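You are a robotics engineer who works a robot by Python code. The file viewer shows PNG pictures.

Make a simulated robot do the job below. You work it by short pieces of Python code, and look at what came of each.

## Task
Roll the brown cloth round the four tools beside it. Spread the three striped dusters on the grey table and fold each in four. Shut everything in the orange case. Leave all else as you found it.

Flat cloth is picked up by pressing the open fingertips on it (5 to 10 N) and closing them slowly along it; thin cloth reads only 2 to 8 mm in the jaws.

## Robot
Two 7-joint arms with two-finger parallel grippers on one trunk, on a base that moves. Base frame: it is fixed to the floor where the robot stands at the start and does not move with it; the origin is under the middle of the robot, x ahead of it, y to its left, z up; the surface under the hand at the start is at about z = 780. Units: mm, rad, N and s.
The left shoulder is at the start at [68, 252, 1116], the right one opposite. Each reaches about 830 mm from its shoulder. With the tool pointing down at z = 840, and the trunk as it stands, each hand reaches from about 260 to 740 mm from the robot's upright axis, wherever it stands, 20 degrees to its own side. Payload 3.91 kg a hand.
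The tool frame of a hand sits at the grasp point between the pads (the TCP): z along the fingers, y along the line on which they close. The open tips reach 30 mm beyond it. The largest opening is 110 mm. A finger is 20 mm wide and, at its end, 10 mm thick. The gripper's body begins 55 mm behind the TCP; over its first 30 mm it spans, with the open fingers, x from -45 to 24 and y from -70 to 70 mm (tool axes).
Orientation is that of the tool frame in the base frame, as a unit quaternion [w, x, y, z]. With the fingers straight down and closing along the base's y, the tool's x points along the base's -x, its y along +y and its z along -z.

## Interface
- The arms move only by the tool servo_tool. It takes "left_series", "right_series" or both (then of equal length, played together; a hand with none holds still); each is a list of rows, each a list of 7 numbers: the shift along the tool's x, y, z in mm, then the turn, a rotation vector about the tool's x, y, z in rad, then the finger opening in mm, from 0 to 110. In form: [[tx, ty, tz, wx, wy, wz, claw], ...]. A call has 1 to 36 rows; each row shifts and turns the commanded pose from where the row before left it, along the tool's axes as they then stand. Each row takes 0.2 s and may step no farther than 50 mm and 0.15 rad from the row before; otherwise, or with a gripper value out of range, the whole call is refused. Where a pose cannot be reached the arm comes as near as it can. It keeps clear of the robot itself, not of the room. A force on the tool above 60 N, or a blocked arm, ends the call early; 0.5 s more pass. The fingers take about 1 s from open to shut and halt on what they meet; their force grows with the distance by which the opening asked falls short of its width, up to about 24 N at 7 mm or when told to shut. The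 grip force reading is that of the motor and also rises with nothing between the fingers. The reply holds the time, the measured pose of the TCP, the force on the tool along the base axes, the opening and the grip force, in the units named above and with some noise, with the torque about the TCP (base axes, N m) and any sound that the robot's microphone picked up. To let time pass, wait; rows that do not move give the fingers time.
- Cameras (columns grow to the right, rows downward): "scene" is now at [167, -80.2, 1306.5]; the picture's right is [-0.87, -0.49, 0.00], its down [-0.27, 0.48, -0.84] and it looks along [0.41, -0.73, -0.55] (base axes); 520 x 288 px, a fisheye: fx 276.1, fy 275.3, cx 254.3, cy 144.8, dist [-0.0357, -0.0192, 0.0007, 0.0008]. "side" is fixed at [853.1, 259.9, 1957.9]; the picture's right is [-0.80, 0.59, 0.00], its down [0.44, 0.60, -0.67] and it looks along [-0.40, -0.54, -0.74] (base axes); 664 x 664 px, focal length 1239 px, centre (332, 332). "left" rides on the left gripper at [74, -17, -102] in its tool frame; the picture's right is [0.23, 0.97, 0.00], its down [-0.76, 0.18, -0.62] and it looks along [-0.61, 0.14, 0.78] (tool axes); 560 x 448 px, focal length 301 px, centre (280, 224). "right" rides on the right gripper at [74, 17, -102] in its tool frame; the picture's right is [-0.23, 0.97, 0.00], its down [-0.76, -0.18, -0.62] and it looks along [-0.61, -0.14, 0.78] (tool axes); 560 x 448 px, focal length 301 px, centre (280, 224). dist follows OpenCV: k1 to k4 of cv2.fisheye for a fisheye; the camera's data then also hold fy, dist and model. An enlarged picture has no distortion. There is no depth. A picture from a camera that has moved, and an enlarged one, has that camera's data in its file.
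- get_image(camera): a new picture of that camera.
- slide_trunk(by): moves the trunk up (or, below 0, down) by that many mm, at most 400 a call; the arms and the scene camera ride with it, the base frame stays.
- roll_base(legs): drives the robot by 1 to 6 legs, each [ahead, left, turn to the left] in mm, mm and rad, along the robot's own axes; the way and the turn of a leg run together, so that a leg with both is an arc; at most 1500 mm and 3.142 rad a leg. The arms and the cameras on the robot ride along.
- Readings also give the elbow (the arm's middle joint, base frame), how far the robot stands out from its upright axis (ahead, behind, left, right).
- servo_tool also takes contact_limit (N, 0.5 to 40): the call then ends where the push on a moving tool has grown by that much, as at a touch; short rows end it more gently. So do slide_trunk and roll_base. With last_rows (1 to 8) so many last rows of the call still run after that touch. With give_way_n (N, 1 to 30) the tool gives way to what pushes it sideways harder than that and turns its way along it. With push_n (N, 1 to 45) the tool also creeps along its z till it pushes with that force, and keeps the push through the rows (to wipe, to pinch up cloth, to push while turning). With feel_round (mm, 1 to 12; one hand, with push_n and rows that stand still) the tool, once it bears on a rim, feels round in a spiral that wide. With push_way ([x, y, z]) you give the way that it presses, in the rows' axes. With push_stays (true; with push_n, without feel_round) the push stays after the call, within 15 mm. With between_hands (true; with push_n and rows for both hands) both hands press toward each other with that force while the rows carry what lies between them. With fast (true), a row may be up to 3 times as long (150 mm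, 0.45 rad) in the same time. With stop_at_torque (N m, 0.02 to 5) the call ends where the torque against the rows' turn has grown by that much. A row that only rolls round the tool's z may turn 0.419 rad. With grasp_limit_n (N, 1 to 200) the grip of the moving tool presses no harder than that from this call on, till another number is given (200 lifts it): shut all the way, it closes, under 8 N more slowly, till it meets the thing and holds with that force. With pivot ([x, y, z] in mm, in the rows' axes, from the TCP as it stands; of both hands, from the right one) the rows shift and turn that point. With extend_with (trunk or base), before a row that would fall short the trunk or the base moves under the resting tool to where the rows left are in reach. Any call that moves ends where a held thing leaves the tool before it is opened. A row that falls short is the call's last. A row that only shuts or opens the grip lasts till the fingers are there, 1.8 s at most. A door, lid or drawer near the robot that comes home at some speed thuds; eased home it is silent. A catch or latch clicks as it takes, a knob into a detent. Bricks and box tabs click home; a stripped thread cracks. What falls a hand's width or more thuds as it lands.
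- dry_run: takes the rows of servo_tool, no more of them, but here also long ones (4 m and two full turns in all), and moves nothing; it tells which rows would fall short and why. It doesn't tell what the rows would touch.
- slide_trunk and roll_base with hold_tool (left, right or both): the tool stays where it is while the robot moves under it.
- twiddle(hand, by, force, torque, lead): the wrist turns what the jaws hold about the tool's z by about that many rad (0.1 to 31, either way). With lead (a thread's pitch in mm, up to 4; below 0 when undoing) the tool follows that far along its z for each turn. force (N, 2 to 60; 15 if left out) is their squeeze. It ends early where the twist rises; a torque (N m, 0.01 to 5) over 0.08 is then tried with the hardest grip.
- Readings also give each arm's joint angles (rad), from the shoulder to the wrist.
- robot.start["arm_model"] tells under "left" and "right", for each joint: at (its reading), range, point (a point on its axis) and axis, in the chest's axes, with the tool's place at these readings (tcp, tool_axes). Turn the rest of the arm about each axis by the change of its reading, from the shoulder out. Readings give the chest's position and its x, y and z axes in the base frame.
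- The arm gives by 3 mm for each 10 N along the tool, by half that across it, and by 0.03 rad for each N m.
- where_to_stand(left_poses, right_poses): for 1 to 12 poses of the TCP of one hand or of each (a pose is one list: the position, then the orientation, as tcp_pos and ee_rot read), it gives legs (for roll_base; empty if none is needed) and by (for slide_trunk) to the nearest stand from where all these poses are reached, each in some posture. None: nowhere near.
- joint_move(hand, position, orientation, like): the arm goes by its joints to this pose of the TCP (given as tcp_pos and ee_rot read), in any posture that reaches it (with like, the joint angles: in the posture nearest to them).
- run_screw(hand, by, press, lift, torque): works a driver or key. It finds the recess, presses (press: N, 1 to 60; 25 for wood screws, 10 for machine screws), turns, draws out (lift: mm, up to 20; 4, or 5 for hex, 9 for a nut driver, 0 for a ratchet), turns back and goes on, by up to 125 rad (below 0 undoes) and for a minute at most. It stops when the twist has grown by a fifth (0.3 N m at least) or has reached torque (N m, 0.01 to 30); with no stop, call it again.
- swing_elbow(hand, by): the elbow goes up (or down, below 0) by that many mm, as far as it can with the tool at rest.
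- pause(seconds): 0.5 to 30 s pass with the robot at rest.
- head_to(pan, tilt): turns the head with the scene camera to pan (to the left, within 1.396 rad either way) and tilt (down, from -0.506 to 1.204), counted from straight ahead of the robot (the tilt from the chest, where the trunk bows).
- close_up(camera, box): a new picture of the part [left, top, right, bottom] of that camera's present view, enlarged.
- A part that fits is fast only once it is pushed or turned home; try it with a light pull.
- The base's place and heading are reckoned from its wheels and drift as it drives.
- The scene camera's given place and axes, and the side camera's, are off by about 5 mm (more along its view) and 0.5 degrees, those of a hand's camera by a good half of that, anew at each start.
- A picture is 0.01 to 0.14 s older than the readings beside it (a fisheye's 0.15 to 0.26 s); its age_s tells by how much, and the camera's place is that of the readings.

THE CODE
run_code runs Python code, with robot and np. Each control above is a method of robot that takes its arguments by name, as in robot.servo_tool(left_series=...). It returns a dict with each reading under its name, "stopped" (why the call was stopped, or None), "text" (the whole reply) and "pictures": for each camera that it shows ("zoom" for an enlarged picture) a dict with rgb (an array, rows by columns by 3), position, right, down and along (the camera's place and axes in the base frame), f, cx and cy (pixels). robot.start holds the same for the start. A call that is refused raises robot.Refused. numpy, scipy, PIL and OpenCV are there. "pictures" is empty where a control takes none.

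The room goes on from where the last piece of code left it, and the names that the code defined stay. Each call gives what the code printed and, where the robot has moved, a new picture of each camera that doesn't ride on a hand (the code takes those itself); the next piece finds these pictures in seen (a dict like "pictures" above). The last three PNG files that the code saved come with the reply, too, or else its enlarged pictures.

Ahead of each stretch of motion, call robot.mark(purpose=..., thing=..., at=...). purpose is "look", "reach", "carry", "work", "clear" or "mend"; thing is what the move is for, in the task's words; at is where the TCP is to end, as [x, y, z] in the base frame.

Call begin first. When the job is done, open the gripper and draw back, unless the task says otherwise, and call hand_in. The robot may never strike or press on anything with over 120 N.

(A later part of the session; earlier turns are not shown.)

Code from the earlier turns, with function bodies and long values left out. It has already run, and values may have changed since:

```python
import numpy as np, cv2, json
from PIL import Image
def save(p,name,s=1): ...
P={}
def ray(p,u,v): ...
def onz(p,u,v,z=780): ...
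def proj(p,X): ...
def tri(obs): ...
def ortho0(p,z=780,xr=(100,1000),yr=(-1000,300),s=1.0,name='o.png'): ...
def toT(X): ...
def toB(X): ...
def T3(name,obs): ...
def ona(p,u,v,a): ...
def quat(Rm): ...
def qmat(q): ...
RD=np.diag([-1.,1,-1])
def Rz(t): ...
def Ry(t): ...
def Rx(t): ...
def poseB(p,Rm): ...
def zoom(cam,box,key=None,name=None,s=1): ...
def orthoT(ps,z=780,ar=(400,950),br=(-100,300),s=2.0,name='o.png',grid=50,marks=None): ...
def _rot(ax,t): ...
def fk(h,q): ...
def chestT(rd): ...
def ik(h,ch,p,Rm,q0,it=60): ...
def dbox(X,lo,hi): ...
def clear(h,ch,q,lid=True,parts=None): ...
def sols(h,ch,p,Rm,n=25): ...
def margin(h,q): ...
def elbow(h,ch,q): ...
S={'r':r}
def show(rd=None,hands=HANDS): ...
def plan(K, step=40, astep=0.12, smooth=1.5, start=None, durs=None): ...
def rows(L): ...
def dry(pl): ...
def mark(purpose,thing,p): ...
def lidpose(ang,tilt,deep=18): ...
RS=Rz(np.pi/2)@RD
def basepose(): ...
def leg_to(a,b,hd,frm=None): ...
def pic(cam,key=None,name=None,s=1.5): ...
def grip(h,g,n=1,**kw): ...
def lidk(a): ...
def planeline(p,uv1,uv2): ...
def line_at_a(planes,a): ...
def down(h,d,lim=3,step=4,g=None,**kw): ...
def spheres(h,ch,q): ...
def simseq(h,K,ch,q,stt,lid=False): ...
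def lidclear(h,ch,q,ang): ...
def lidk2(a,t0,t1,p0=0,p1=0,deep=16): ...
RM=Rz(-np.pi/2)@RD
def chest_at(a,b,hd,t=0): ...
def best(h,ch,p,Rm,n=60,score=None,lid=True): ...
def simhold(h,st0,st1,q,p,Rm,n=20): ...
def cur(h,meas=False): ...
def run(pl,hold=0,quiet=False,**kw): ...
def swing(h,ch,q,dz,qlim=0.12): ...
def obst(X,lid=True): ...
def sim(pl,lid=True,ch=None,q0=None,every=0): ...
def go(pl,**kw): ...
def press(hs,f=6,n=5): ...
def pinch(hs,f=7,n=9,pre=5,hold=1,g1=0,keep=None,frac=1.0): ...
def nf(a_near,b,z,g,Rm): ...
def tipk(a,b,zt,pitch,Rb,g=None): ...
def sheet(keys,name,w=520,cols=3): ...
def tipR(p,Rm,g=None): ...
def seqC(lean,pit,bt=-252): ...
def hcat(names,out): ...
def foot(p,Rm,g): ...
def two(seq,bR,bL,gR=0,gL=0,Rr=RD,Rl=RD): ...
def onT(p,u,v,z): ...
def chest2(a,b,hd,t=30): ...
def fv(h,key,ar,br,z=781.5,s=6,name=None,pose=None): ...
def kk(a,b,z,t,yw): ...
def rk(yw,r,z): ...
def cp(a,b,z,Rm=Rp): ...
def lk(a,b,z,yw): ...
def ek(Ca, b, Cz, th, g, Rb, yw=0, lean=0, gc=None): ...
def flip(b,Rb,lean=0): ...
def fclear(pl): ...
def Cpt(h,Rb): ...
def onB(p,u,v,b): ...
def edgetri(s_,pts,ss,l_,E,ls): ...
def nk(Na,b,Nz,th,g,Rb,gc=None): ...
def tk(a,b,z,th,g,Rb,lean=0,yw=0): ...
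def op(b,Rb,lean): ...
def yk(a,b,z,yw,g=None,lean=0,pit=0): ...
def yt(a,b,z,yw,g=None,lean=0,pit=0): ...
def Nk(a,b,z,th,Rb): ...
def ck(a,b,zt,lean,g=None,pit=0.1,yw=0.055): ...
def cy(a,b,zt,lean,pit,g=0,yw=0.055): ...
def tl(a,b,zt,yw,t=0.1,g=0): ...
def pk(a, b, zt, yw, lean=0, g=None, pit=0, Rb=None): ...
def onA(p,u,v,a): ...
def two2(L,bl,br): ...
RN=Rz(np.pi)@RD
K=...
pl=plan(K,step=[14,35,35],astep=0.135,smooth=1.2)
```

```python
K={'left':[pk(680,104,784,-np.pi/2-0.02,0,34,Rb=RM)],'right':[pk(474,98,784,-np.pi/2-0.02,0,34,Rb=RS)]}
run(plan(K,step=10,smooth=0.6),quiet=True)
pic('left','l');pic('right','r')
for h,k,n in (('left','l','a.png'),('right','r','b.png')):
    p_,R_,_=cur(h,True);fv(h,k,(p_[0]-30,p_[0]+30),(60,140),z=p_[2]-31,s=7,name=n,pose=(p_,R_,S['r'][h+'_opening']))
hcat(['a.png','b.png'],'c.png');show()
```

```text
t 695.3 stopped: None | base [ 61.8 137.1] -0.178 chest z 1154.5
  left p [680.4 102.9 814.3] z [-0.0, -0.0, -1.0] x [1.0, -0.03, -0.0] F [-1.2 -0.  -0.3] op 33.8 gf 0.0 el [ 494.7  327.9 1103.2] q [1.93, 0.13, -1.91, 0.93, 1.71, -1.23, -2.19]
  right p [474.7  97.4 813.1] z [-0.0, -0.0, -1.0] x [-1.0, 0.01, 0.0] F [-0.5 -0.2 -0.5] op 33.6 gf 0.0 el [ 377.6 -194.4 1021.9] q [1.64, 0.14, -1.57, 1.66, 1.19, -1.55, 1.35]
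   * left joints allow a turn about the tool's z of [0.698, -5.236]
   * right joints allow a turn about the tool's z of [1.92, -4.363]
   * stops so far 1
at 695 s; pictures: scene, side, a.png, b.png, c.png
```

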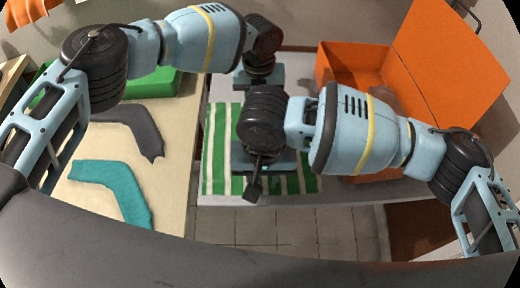

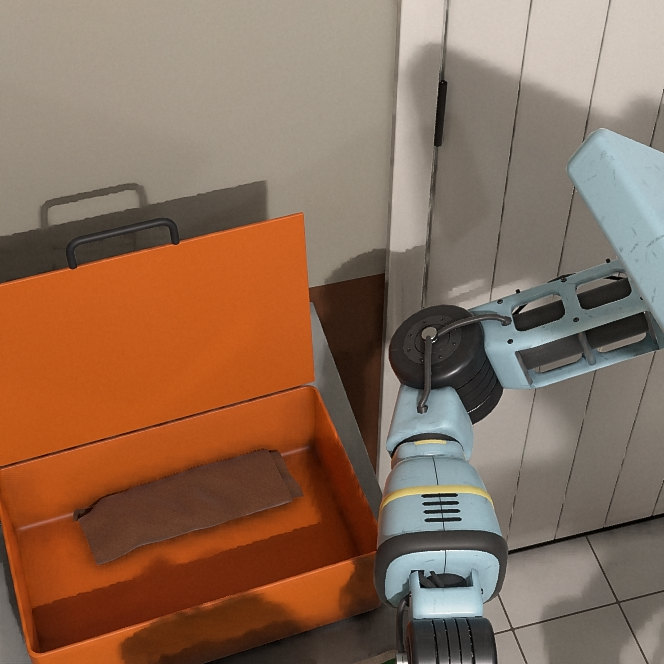

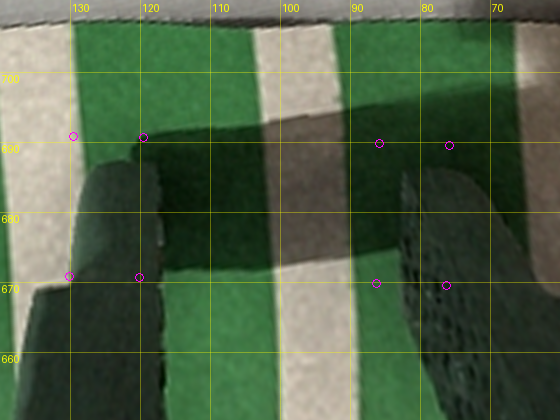

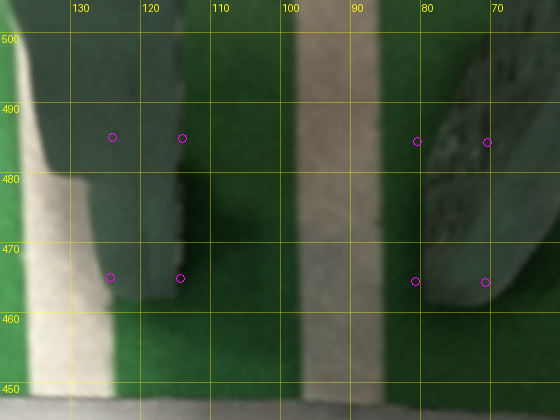

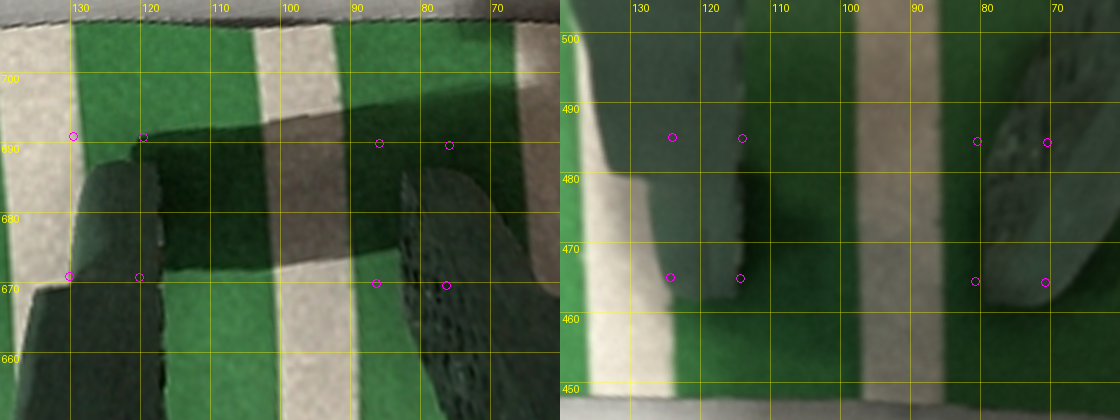

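```python
K={'left':[pk(680,106,782,-np.pi/2-0.02,0,34,Rb=RM)],'right':[pk(474,99.3,781.5,-np.pi/2-0.02,0,34,Rb=RS)]}
mark('work','green duster (first fold)',(474,200,812))
run(plan(K,step=10,smooth=0),quiet=True)
pinch(['left','right'],f=6,n=7,pre=3)
def nf2(L,af=680,an=474,db=0):
    return {'left':[tipR((af,b+db,z),Rx(-ln)@RN,g) for b,z,ln,g in L],'right':[tipR((an,b,z),Rx(-ln)@RD,g) for b,z,ln,g in L]}
K=nf2([(98,800,0,0),(80,870,0.05,0),(58,912,0.1,0)],db=5)
go(plan(K,step=[10,24,24],smooth=1.2),hold=2)
zoom('scene',[185,70,325,200],'z','z.png',1);pic('left','l','l.png',1); pic('right','r','r.png',1); hcat(['z.png','l.png','r.png'],'c.png')
```

```text
t 708.8 stopped: None | base [ 61.8 137.1] -0.178 chest z 1154.7
  left p [679.8 105.1 807.9] z [0.0, -0.01, -1.0] x [1.0, -0.02, 0.0] F [-1.2 -0.   5. ] op 2.3 gf 24.6 el [ 494.9  330.5 1100.9] q [1.92, 0.13, -1.93, 0.94, 1.71, -1.21, -2.17]
  right p [473.5 100.1 810.5] z [0.0, 0.0, -1.0] x [-1.0, 0.03, -0.0] F [-0.5  0.2  6. ] op 5.1 gf 2.5 el [ 377.1 -192.8 1019.1] q [1.63, 0.14, -1.57, 1.66, 1.18, -1.54, 1.37]
   * left_mean force [-0.97, 0.59, 5.79]
   * right_mean force [-0.43, 0.26, 5.88]
   * left joints allow a turn about the tool's z of [0.698, -5.236]
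   * right joints allow a turn about the tool's z of [1.92, -4.363]
   * stops so far 1
 sim left worst (80, 'table', 'body', 0) arm (148, 'caseL', 'wrist', 0) ok True q [2.11, 0.13, -1.81, 1.0, 1.82, -1.34, -2.13]
 sim right worst (63, 'caseN', 'fore', 0) arm (63, 'caseN', 'fore', 0) ok True q [1.85, 0.2, -1.43, 1.79, 1.41, -1.81, 1.39]
dry 9 rows: every row is in reach
t 711.3 stopped: None | base [ 61.8 137.1] -0.178 chest z 1155.2
  left p [679.6  67.3 939.6] z [0.0, -0.1, -1.0] x [1.0, -0.0, 0.0] F [-0.6  0.2 -0.4] op 2.3 gf 24.2 el [ 497.5  332.2 1167.9] q [2.11, 0.14, -1.81, 1.02, 1.82, -1.34, -2.12]
  right p [474.1  60.5 939.9] z [0.0, -0.1, -0.99] x [-1.0, -0.0, -0.0] F [-0.8 -0.2 -0.5] op 2.3 gf 24.3 el [ 394.4 -218.4 1115. ] q [1.92, 0.2, -1.52, 1.8, 1.46, -1.72, 1.4]
   * left_mean force [-0.65, 0.24, -0.19]
   * right_mean force [-0.71, 0.21, -0.4]
   * left joints allow a turn about the tool's z of [0.873, -5.411]
   * right joints allow a turn about the tool's z of [1.571, -4.363]
   * stops so far 1
at 712 s; pictures: scene, side, l.png, r.png, c.png
```

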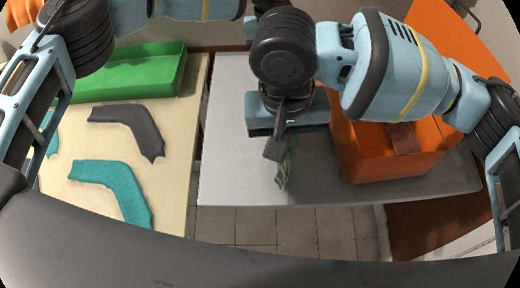

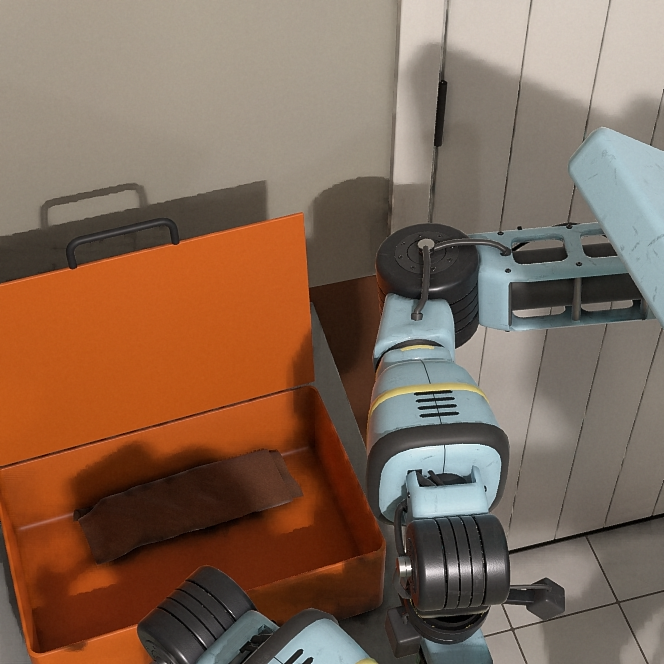

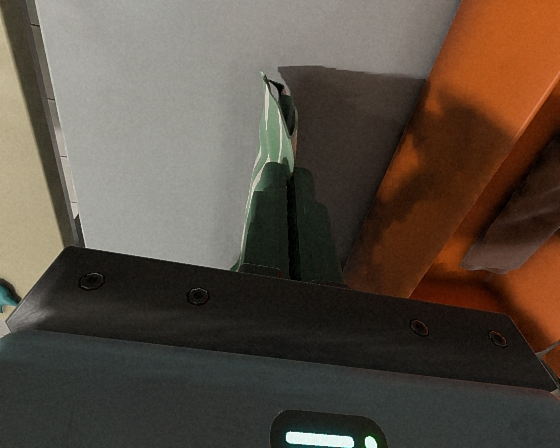

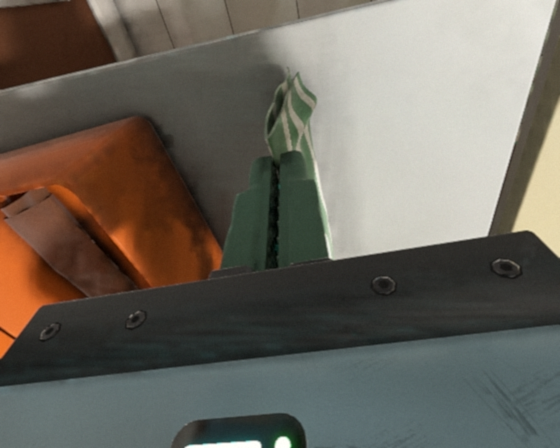

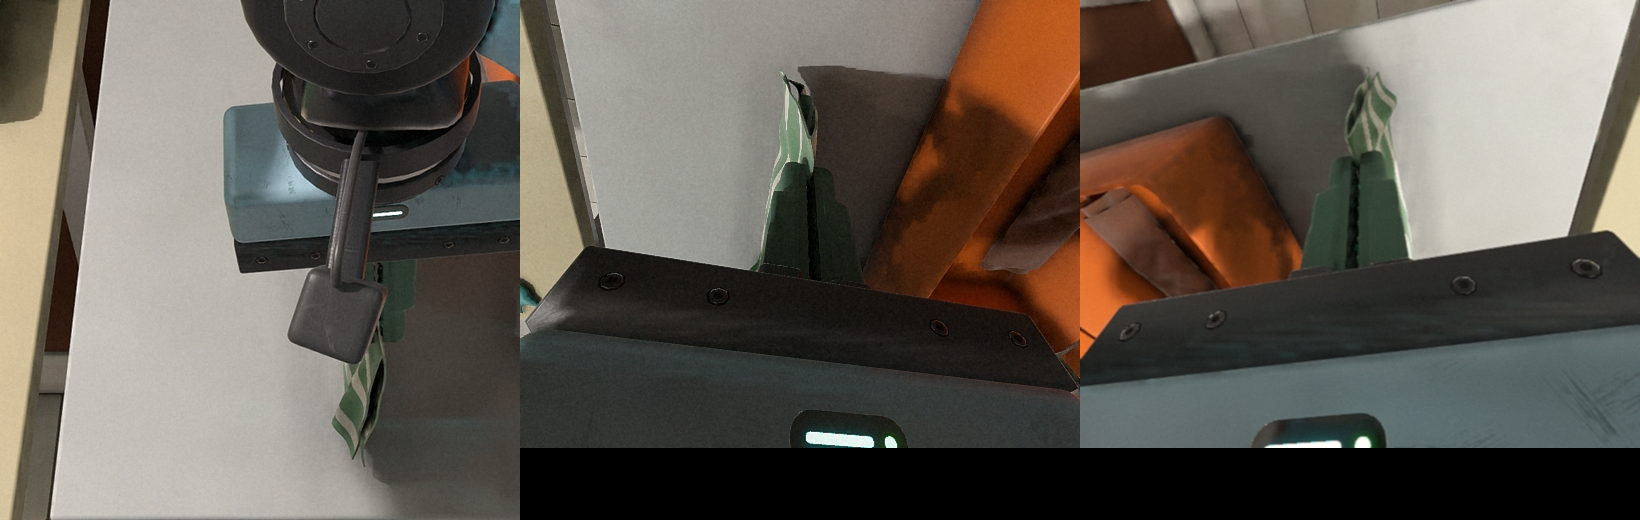

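```python
K=nf2([(72,896,0.15,0),(104,876,0.25,0),(152,828,0.42,0),(188,798,0.55,0),(196,788,0.58,0)],db=5)
go(plan(K,step=[14,18,24,22,10],smooth=1.2),quiet=True)
K=nf2([(193,792,0.58,15),(210,800,0.55,15),(218,822,0.45,22)],db=5)
mark('clear','green duster',K['right'][-1][0])
go(plan(K,step=[10,10,14],durs=[1.5,0,0],smooth=0.8))
zoom('scene',[185,80,325,210],'z','z.png',1);pic('left','l','l.png',1); pic('right','r','r.png',1); hcat(['z.png','l.png','r.png'],'d.png')
orthoT(P['z'],z=783,ar=(420,740),br=(40,250),s=2,name='o.png',grid=20)
fv('left','l',(420,740),(40,250),z=783,s=2,name='a.png');fv('right','r',(420,740),(40,250),z=783,s=2,name='b.png');hcat(['o.png','a.png','b.png'],'c.png');Image.open('d.png').save('d.png');Image.open('c.png').save('c.png')
```

```text
sim left worst (44, 'tray', 'cam', 12) arm (111, 'tray', 'wrist', 12) ok True q [1.75, 0.7, -1.67, 1.31, 1.94, -0.88, -2.57]
 sim right worst (38, 'cream', 'body', 12) arm (83, 'lid', 'elbow', 0) ok False q [1.38, -0.37, -1.41, 1.08, 0.68, -1.98, 1.24]
dry 12 rows: right hand would fall short: row 8, 9, 10, 11, 12 (row 8: the arm would meet the robot's body; short by 12.0 mm and 0.035 rad; no clear posture reaches the last pose from here; it does with the base 0.0 mm ahead and 100.0 to the left; it does with the tool turned by [0.489, -0.192, 0.0] rad about the base axes; with extend_with the robot looks for a place from which the rows are in reach)
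Traceback (most recent call last):
  File "code304", line 2, in <module>
    go(plan(K,step=[14,18,24,22,10],smooth=1.2),quiet=True)
    ~~^^^^^^^^^^^^^^^^^^^^^^^^^^^^^^^^^^^^^^^^^^^^^^^^^^^^^
  File "code55", line 28, in go
    if not dry(pl): raise RuntimeError('short in dry run; not run')
                    ^^^^^^^^^^^^^^^^^^^^^^^^^^^^^^^^^^^^^^^^^^^^^^^
RuntimeError: short in dry run; not run
at 713 s; pictures: scene, side
```

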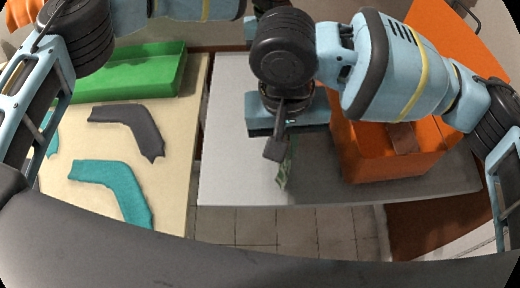

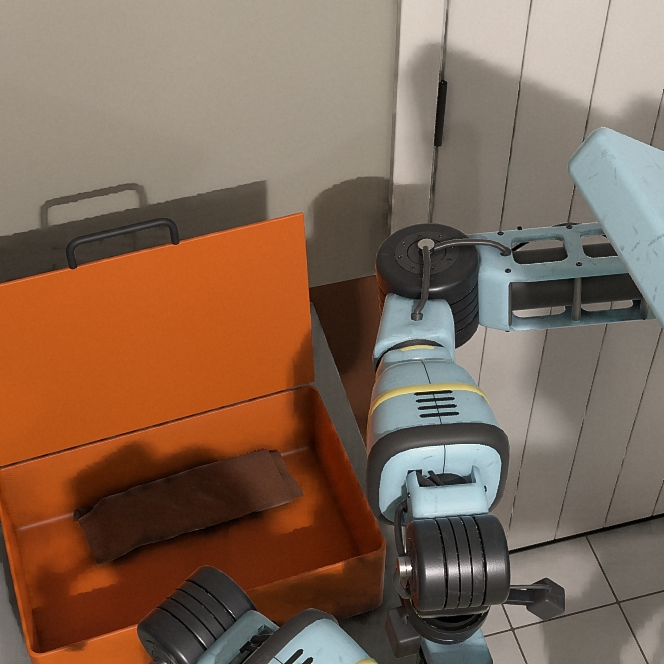

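```python
KA=nf2([(0,912,0.1,0),(-2,898,0.12,0),(30,877,0.22,0),(78,828,0.36,0),(112,798,0.48,0),(120,788,0.5,0)],db=5)
KB=nf2([(117,792,0.5,15),(134,800,0.48,15),(140,822,0.35,22)],db=5)
pl=plan({h:KA[h]+KB[h] for h in KA},step=30);sim(pl)
if dry(pl):
    go(plan(KA,step=[24,10,16,24,22,10],smooth=1.2),quiet=True)
    mark('clear','green duster',KB['right'][-1][0])
    go(plan(KB,step=[10,10,14],durs=[1.5,0,0],smooth=0.8))
    zoom('scene',[185,80,325,210],'z','z.png',1);pic('left','l','l.png',1); pic('right','r','r.png',1); hcat(['z.png','l.png','r.png'],'d.png')
    orthoT(P['z'],z=783,ar=(420,740),br=(-30,180),s=2,name='o.png',grid=20)
    fv('left','l',(420,740),(-30,180),z=783,s=2,name='a.png');fv('right','r',(420,740),(-30,180),z=783,s=2,name='b.png');hcat(['o.png','a.png','b.png'],'c.png');Image.open('d.png').save('d.png');Image.open('c.png').save('c.png')
```

```text
sim left worst (67, 'table', 'body', 9) arm (152, 'tray', 'wrist', 10) ok True q [1.93, 0.49, -1.78, 1.28, 1.79, -1.02, -2.25]
 sim right worst (65, 'lid', 'elbow', 3) arm (65, 'lid', 'elbow', 3) ok True q [1.81, -0.21, -1.71, 1.37, 1.34, -1.78, 1.42]
dry 12 rows: every row is in reach
 sim left worst (55, 'table', 'body', 15) arm (141, 'tray', 'wrist', 15) ok True q [1.8, 0.49, -1.72, 1.22, 1.84, -0.89, -2.38]
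 sim right worst (55, 'table', 'body', 15) arm (64, 'lid', 'elbow', 4) ok True q [1.77, -0.27, -1.82, 1.26, 1.3, -1.82, 1.4]
dry 15 rows: every row is in reach
 sim left worst (56, 'table', 'body', 0) arm (141, 'tray', 'wrist', 0) ok True q [1.93, 0.49, -1.78, 1.28, 1.79, -1.02, -2.25]
 sim right worst (56, 'table', 'body', 0) arm (124, 'caseN', 'elbow', 0) ok True q [1.84, -0.21, -1.75, 1.37, 1.37, -1.75, 1.43]
dry 6 rows: every row is in reach
t 717.6 stopped: None | base [ 61.8 137.1] -0.178 chest z 1155.3
  left p [679.6 155.6 850.1] z [0.01, -0.34, -0.94] x [1.0, 0.01, 0.01] F [ 0.1  0.6 -1. ] op 21.9 gf 0.0 el [ 489.7  451.3 1110. ] q [1.92, 0.5, -1.78, 1.3, 1.76, -1.02, -2.23]
  right p [473.8 150.  849.7] z [0.0, -0.34, -0.94] x [-1.0, -0.0, -0.0] F [-0.4 -0.3 -0.7] op 22.3 gf 0.1 el [ 402.5  -79.3 1086.9] q [1.85, -0.22, -1.76, 1.37, 1.39, -1.74, 1.43]
   * left joints allow a turn about the tool's z of [0.698, -5.585]
   * right joints allow a turn about the tool's z of [1.571, -4.363]
   * stops so far 1
at 718 s; pictures: scene, side, b.png, d.png, c.png
```

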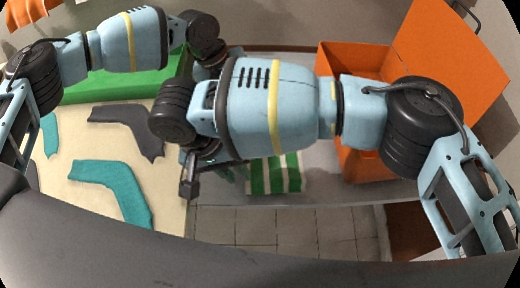

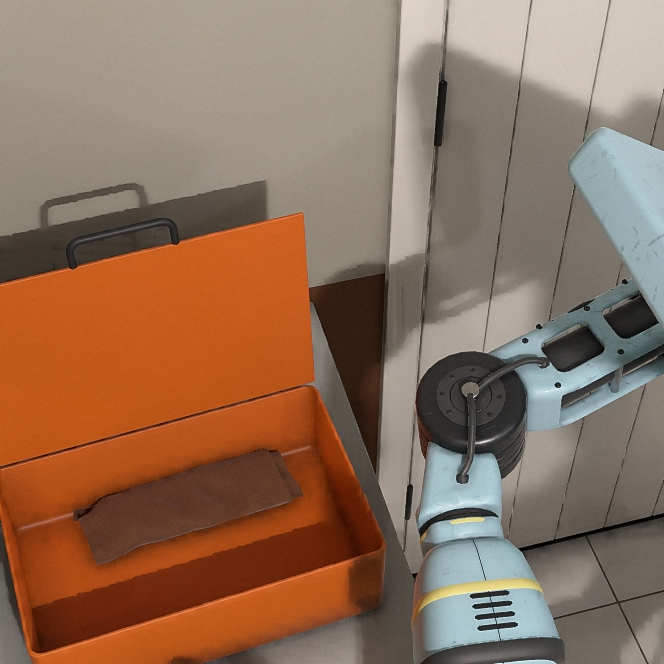

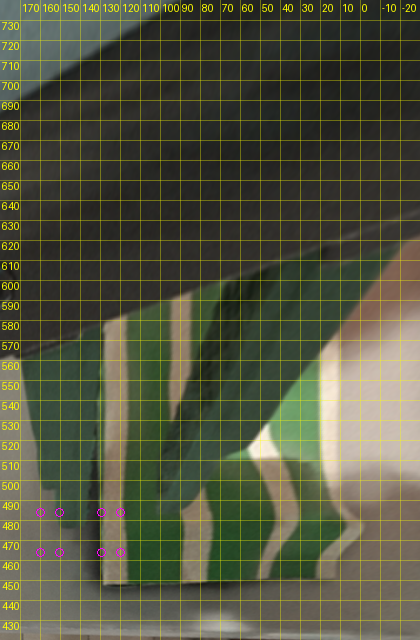

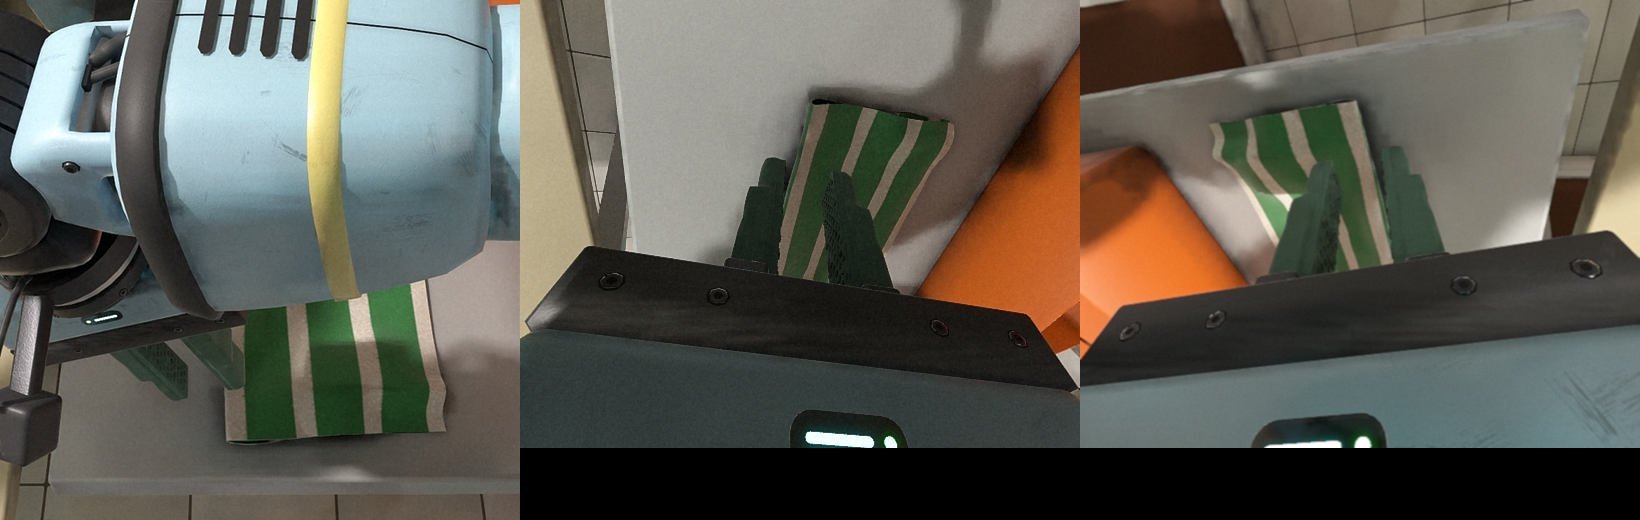

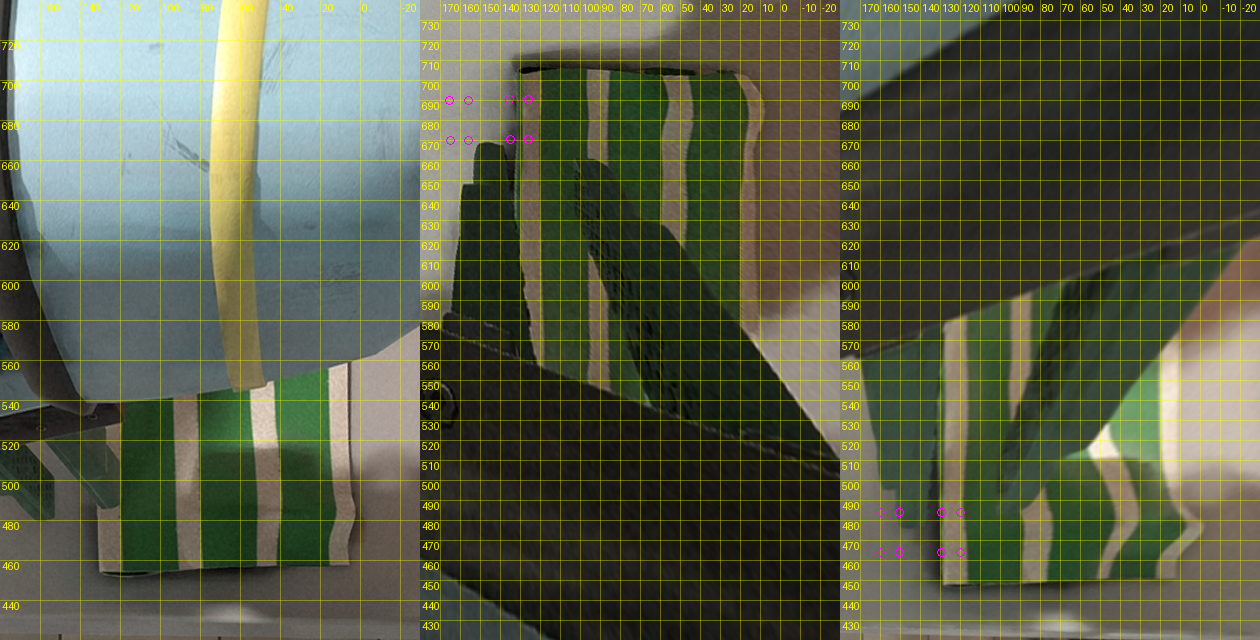

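```python
K={'left':[pk(640,165,835,-0.8,0.15,34,0.1,Rb=RM),pk(590,135,825,-0.1,0.28,38,Rb=RM),pk(583,123,806,0,0.3,38,Rb=RM)],
   'right':[pk(520,55,835,-0.8,0.03,34,Rb=RS),pk(572,20,825,-0.1,0.06,38,Rb=RS),pk(578,21,806,0,0.06,38,Rb=RS)]}
pl=plan(K,step=[35,30,12],astep=0.135,smooth=1.2)
def handgap(pl,ch=None):
    ch=ch or chestT(S['r']);q={h:np.array(S['r'][h+'_joint angles']) for h in pl};w=(1e9,)
    for i in range(len(pl['left'])):
        sp={}
        for h in pl: q[h],ok=ik(h,ch,pl[h][i][0],pl[h][i][1],q[h]);sp[h]=spheres(h,ch,q[h])
        D=np.linalg.norm(sp['left'][0][:,None]-sp['right'][0][None],axis=2)-sp['left'][1][:,None]-sp['right'][1][None]
        j=np.unravel_index(D.argmin(),D.shape)
        if D[j]<w[0]:w=(round(float(D[j])),i,sp['left'][2][j[0]],sp['right'][2][j[1]])
    print(' hand gap',w);return w[0]
handgap(pl)
mark('reach','green duster, second middle line',K['right'][-1][0])
go(pl)
pic('left','l','l.png',1); pic('right','r','r.png',1);zoom('scene',[185,80,325,210],'z','z.png',1);hcat(['z.png','l.png','r.png'],'d.png')
fv('left','l',(430,730),(-10,160),z=783,s=2.5,name='a.png');fv('right','r',(430,730),(-10,160),z=783,s=2.5,name='b.png');hcat(['a.png','b.png'],'c.png');Image.open('d.png').save('d.png');Image.open('c.png').save('c.png')
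```

```text
hand gap (20, 15, 'body', 'body')
 sim left worst (102, 'table', 'body', 0) arm (184, 'table', 'wrist', 15) ok True q [2.02, 0.52, -1.96, 1.67, 1.61, -0.89, -0.27]
 sim right worst (35, 'caseL', 'cam', 15) arm (84, 'lid', 'elbow', 8) ok True q [1.87, 0.16, -1.73, 1.34, 1.44, -1.41, -0.55]
dry 15 rows: every row is in reach
t 721.0 stopped: None | base [ 61.8 137.1] -0.178 chest z 1155.2
  left p [582.5 131.7 835.2] z [-0.01, -0.3, -0.95] x [0.0, 0.95, -0.3] F [-0.2  0.2 -0.2] op 37.7 gf 0.1 el [ 490.6  456.9 1137.1] q [2.03, 0.51, -1.98, 1.66, 1.64, -0.88, -0.29]
  right p [577.7  22.3 835.7] z [-0.01, -0.06, -1.0] x [-0.0, -1.0, 0.06] F [-0.6 -0.  -0.3] op 38.4 gf 0.0 el [ 393.7 -205.7 1089.1] q [1.86, 0.17, -1.71, 1.34, 1.43, -1.42, -0.55]
   * left joints allow a turn about the tool's z of [2.618, -2.618]
   * right joints allow a turn about the tool's z of [4.014, -2.443]
   * stops so far 1
at 721 s; pictures: scene, side, b.png, d.png, c.png
```

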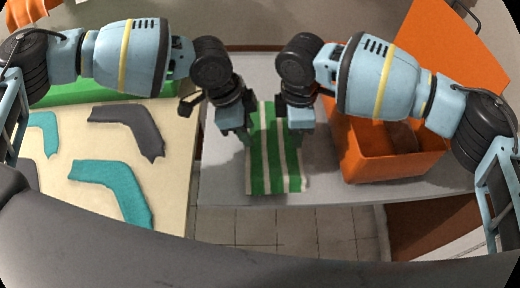

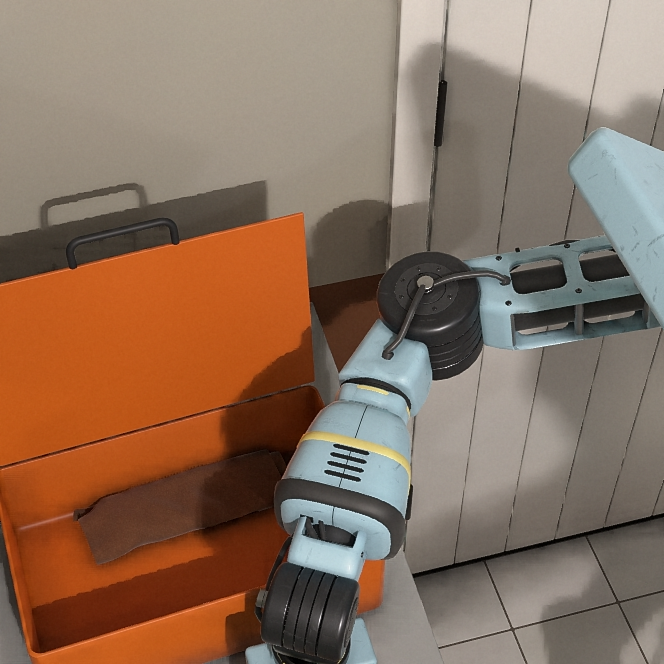

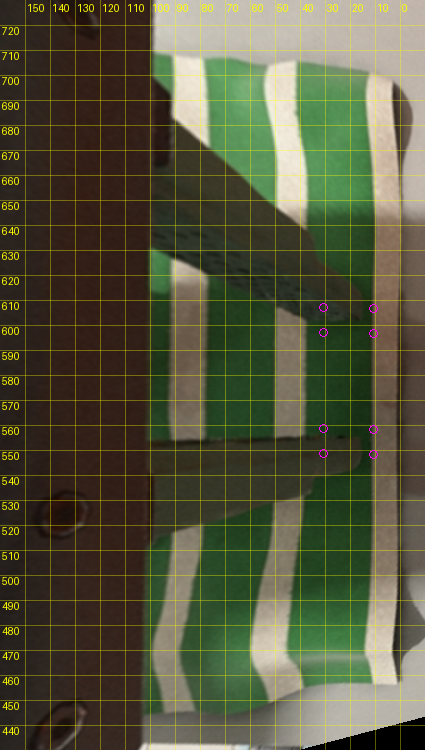

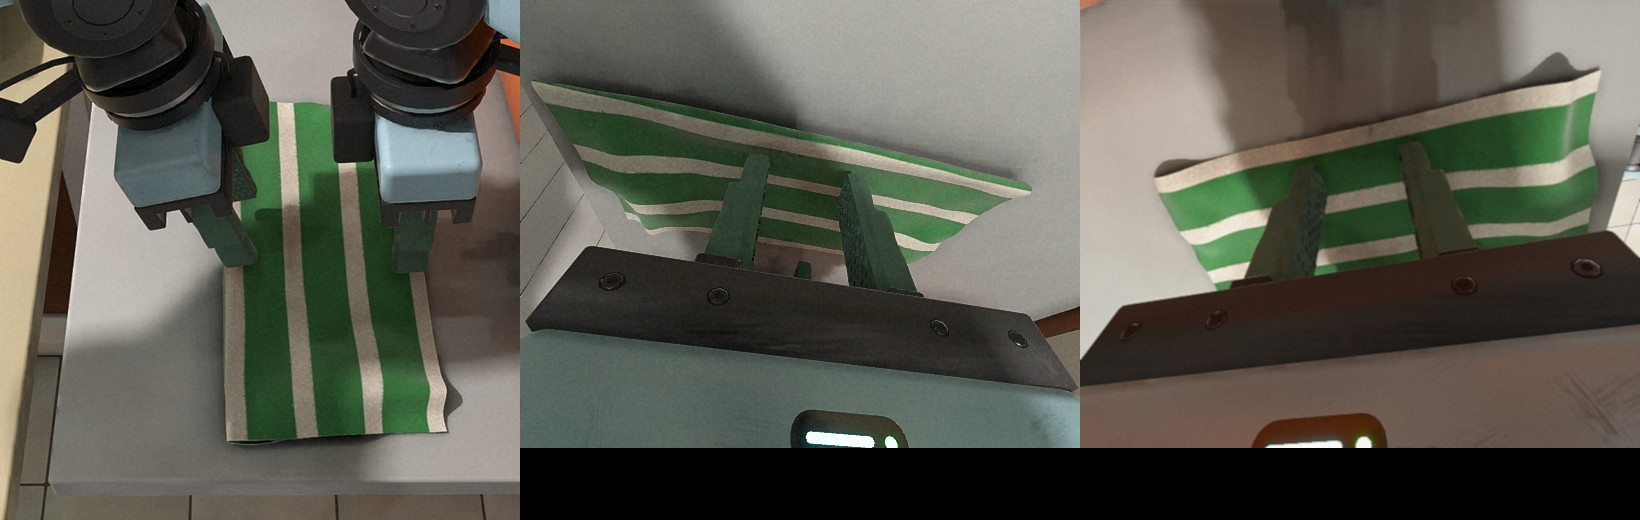

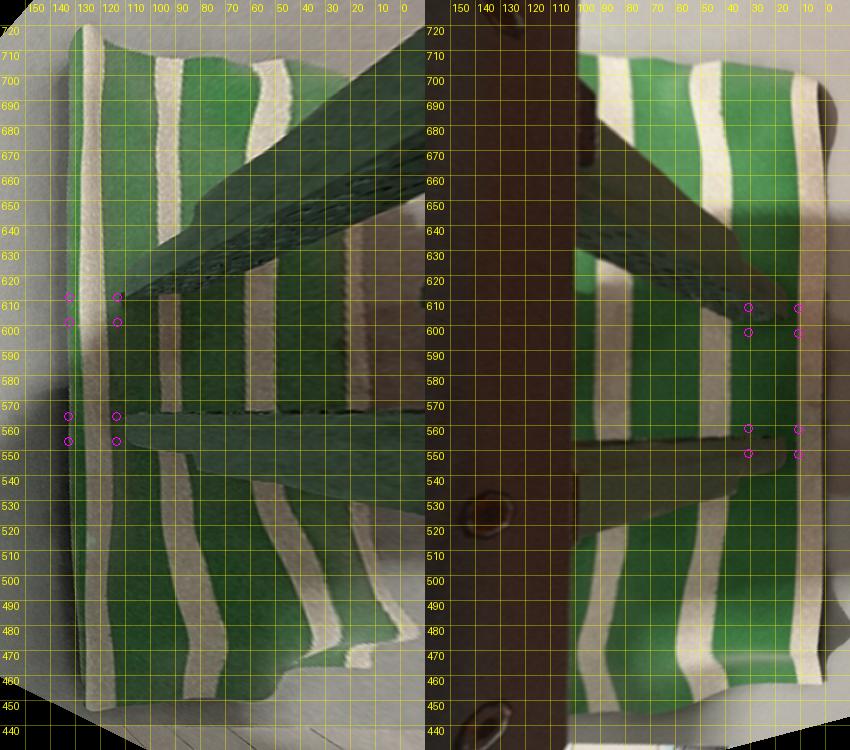

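```python
K={'left':[pk(578,119,790,0,0.3,38,Rb=RM)],'right':[pk(577,21,785,0,0.06,38,Rb=RS)]}
mark('work','green duster (second fold)',(720,20,812))
run(plan(K,step=8,smooth=0.4),quiet=True)
pinch(['left','right'],f=7,n=8,pre=3)
zoom('left',[180,90,380,250],'lz','a.png',1);zoom('right',[180,90,380,250],'rz','b.png',1);hcat(['a.png','b.png'],'c.png')
```

```text
t 725.7 stopped: None | base [ 61.8 137.1] -0.178 chest z 1155.2
  left p [578.1 124.1 810.5] z [0.01, -0.3, -0.96] x [0.0, 0.96, -0.3] F [-0.7 -0.4  7.2] op 3.9 gf 24.2 el [ 492.1  445.8 1122.9] q [1.98, 0.48, -1.99, 1.64, 1.57, -0.84, -0.24]
  right p [576.8  23.6 811.2] z [0.01, -0.05, -1.0] x [0.0, -1.0, 0.05] F [-0.9  0.2  7.4] op 4.4 gf 24.6 el [ 391.4 -202.2 1074. ] q [1.82, 0.16, -1.72, 1.31, 1.38, -1.39, -0.56]
   * left_mean force [-0.76, 0.51, 5.16]
   * right_mean force [-0.46, 0.43, 6.32]
   * left joints allow a turn about the tool's z of [2.618, -2.443]
   * right joints allow a turn about the tool's z of [3.665, -2.443]
   * stops so far 1
at 726 s; pictures: scene, side, a.png, b.png, c.png
```

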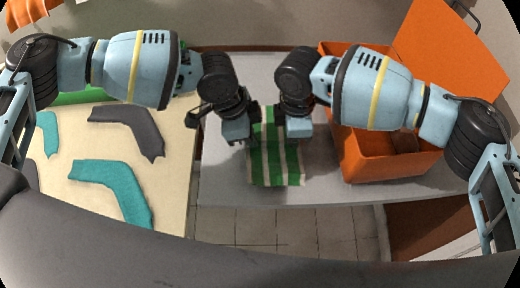

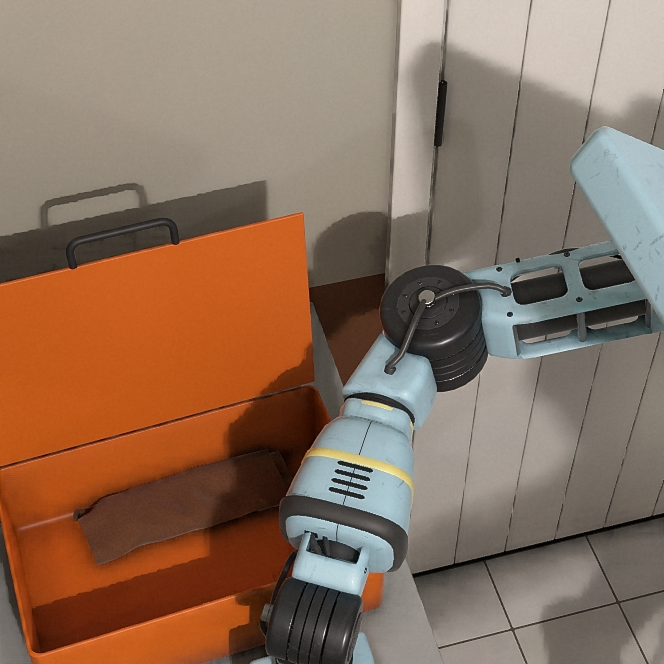

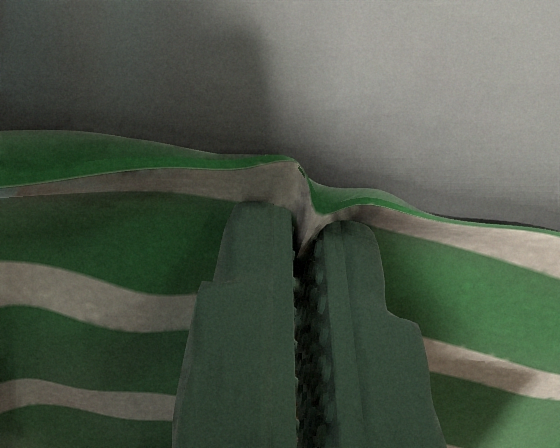

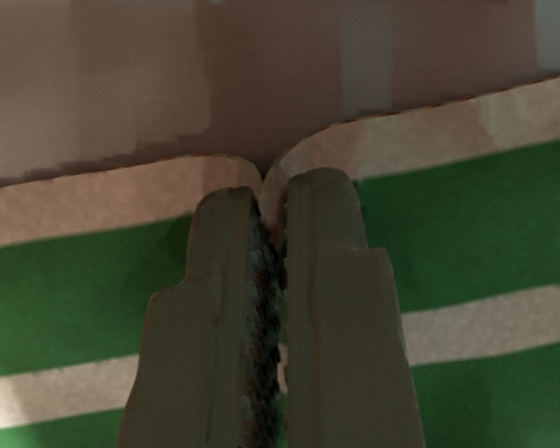

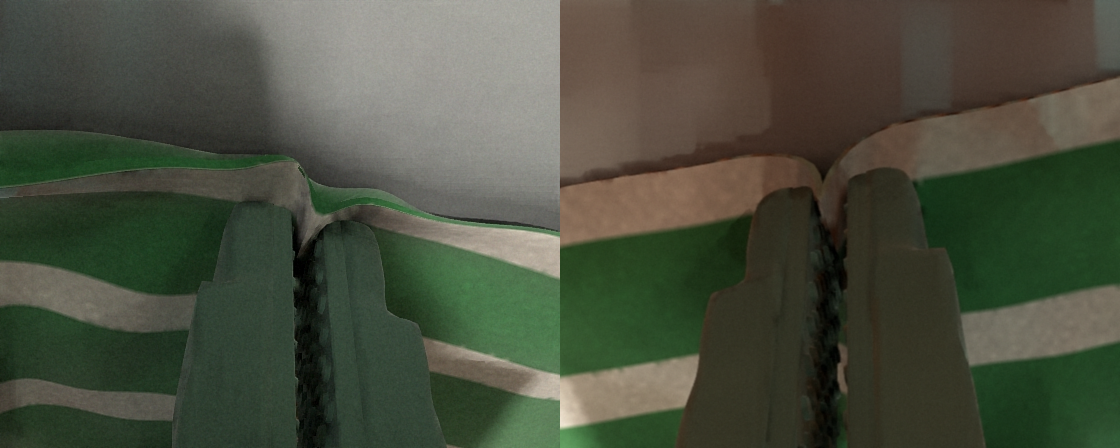

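```python
def pr2(L,gap=93,dl=0.24,da=1):
    # L: a,b(right tips),z,pitch,lean(right),g
    return {'left':[tipR((a+da,b+gap,z),Ry(-p)@Rx(-(ln+dl))@RM,g) for a,b,z,p,ln,g in L],'right':[tipR((a,b,z),Ry(-p)@Rx(-ln)@RS,g) for a,b,z,p,ln,g in L]}
KA=pr2([(577,22,800,0,0.06,0),(585,15,900,0.1,0.12,0),(720,-10,925,0.45,0.2,0),(856,-20,915,0.85,0.21,0)])
KB=pr2([(857,-20,896,0.85,0.21,0),(826,-20,876,0.72,0.21,0),(778,-20,828,0.5,0.21,0),(745,-20,800,0.38,0.21,0),(738,-20,790,0.36,0.21,0)])
pl=plan({h:KA[h]+KB[h] for h in KA},step=35);sim(pl);handgap(pl);ok=dry(pl)
if ok:
    go(plan(KA,step=[10,26,36,36],smooth=1.5),hold=2)
    pic('left','l','l.png',1); pic('right','r','r.png',1);zoom('scene',[205,10,345,140],'z','z.png',1);hcat(['z.png','l.png','r.png'],'d.png')
```

```text
sim left worst (55, 'table', 'body', 18) arm (143, 'table', 'wrist', 18) ok True q [1.89, 0.32, -1.91, 1.15, 1.54, -0.61, -0.59]
 sim right worst (7, 'caseL', 'cam', 18) arm (61, 'caseL', 'fore', 0) ok True q [1.8, -0.1, -1.72, 0.66, 1.12, -1.17, -0.8]
 hand gap (11, 2, 'body', 'body')
dry 18 rows: every row is in reach
 sim left worst (75, 'table', 'body', 0) arm (158, 'table', 'wrist', 0) ok True q [2.01, 0.28, -1.93, 1.01, 1.12, -0.43, -0.42]
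 sim right worst (12, 'caseL', 'cam', 0) arm (61, 'caseL', 'fore', 0) ok True q [1.89, -0.31, -1.73, 0.22, 0.98, -0.78, -0.79]
dry 15 rows: every row is in reach
t 729.3 stopped: None | base [ 61.7 137. ] -0.178 chest z 1155.1
  left p [836.9  86.8 930. ] z [0.67, -0.44, -0.6] x [0.33, 0.9, -0.29] F [ 1.7 -1.  -0.9] op 2.1 gf 23.7 el [ 500.4  380.4 1129. ] q [2.0, 0.28, -1.91, 1.01, 1.11, -0.44, -0.44]
  right p [833.  -13.  933.3] z [0.73, -0.21, -0.65] x [-0.15, -0.98, 0.14] F [-0.6  1.8 -0.1] op 4.1 gf 24.2 el [ 401.3  -59.4 1101. ] q [1.89, -0.27, -1.71, 0.29, 0.94, -0.81, -0.77]
   * left_mean force [1.94, -1.04, -0.67]
   * right_mean force [0.27, 1.35, -0.23]
   * left joints allow a turn about the tool's z of [2.967, -2.443]
   * right joints allow a turn about the tool's z of [3.84, -2.269]
   * stops so far 1
at 730 s; pictures: scene, side, r.png, z.png, d.png
```

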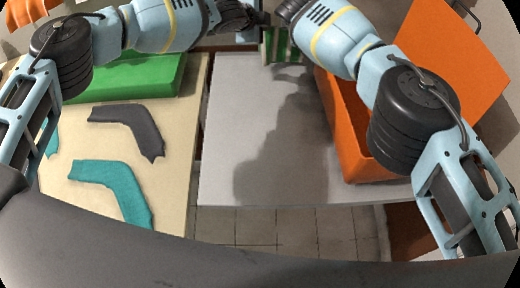

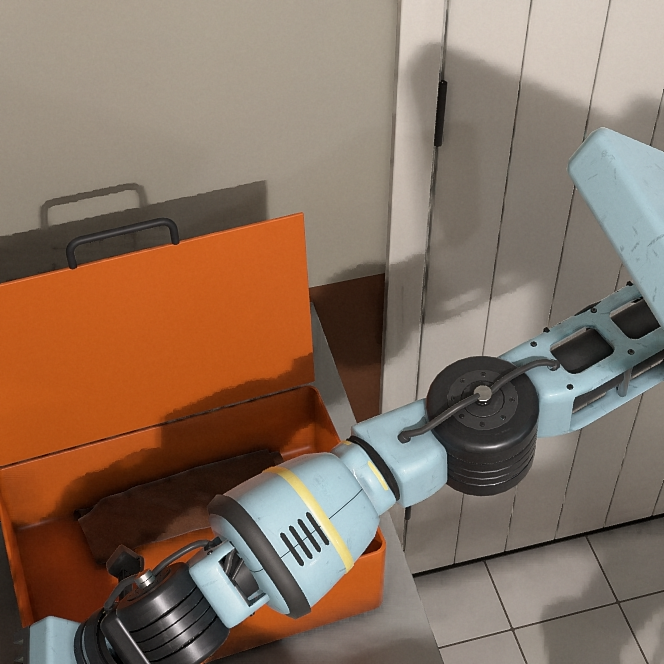

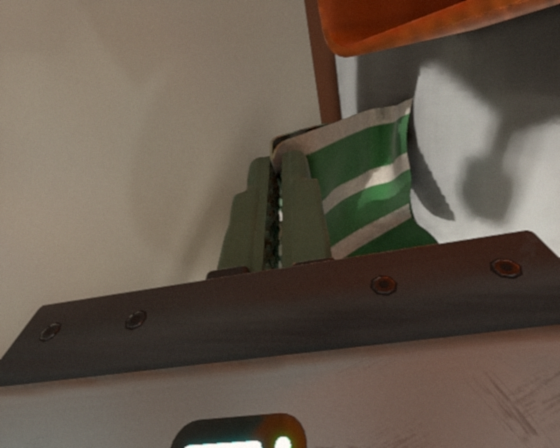

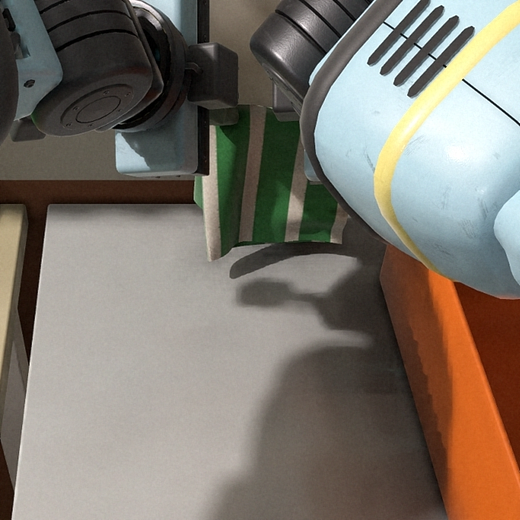

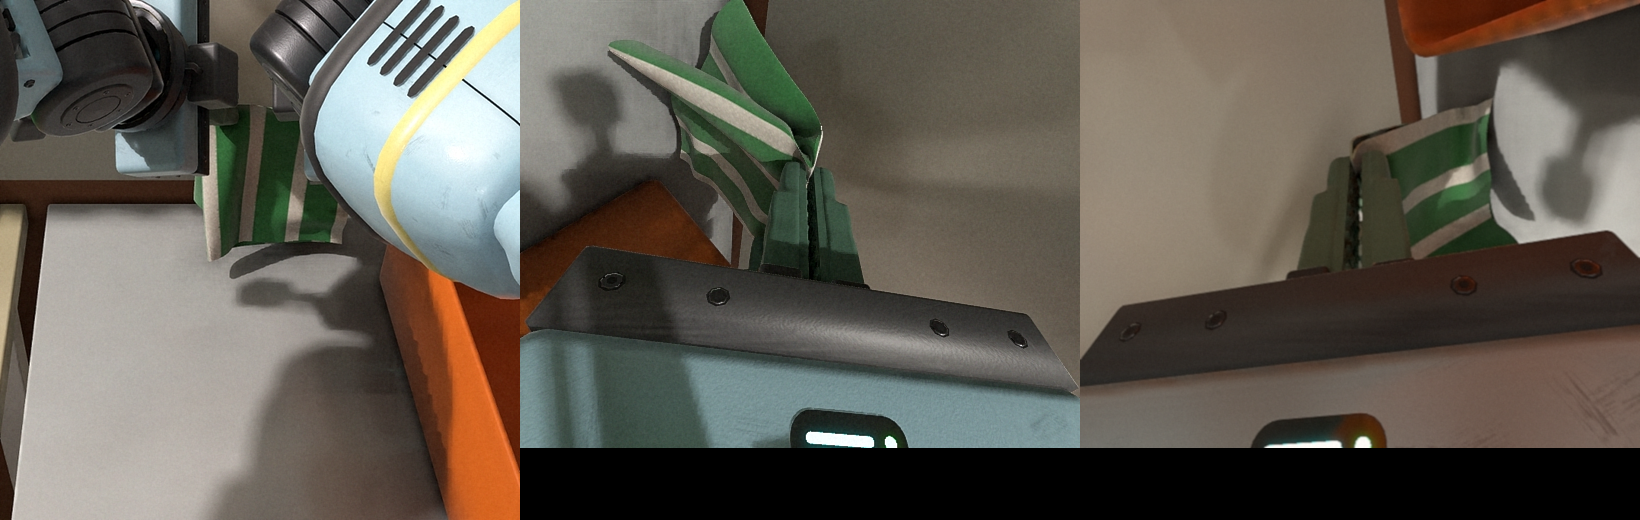

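```python
KB=pr2([(874,-20,912,1.0,0.19,0),(870,-20,892,0.97,0.19,0),(835,-20,880,0.8,0.2,0),(778,-20,840,0.52,0.21,0),(730,-20,804,0.35,0.22,0),(718,-20,790,0.3,0.22,0)],gap=92)
pl=plan(KB,step=[14,10,12,20,20,10],smooth=1.0)
go(pl,hold=1)
pic('left','l','l.png',1); pic('right','r','r.png',1);zoom('scene',[205,10,345,140],'z','z.png',1);hcat(['z.png','l.png','r.png'],'d.png')
```

```text
sim left worst (59, 'table', 'body', 15) arm (146, 'table', 'wrist', 15) ok True q [1.9, 0.35, -1.91, 1.21, 1.57, -0.63, -0.57]
 sim right worst (11, 'caseL', 'cam', 15) arm (63, 'caseL', 'fore', 15) ok False q [1.81, -0.06, -1.71, 0.76, 1.14, -1.25, -0.77]
dry 15 rows: every row is in reach
t 734.1 stopped: None | base [ 61.8 137.1] -0.178 chest z 1154.9
  left p [711.6  84.8 816.8] z [0.27, -0.44, -0.86] x [0.13, 0.9, -0.42] F [1.6 0.8 3. ] op 2.1 gf 23.9 el [ 495.8  401.2 1097.1] q [1.9, 0.35, -1.91, 1.21, 1.57, -0.63, -0.56]
  right p [705.6 -13.1 819.8] z [0.28, -0.22, -0.93] x [-0.06, -0.97, 0.21] F [-0.1  0.4  2.6] op 3.9 gf 23.5 el [ 402.3 -132.6 1073.9] q [1.82, -0.05, -1.73, 0.78, 1.16, -1.26, -0.76]
   * left joints allow a turn about the tool's z of [2.443, -2.269]
   * right joints allow a turn about the tool's z of [4.189, -2.269]
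   * stops so far 1
at 734 s; pictures: scene, side, r.png, z.png, d.png
```

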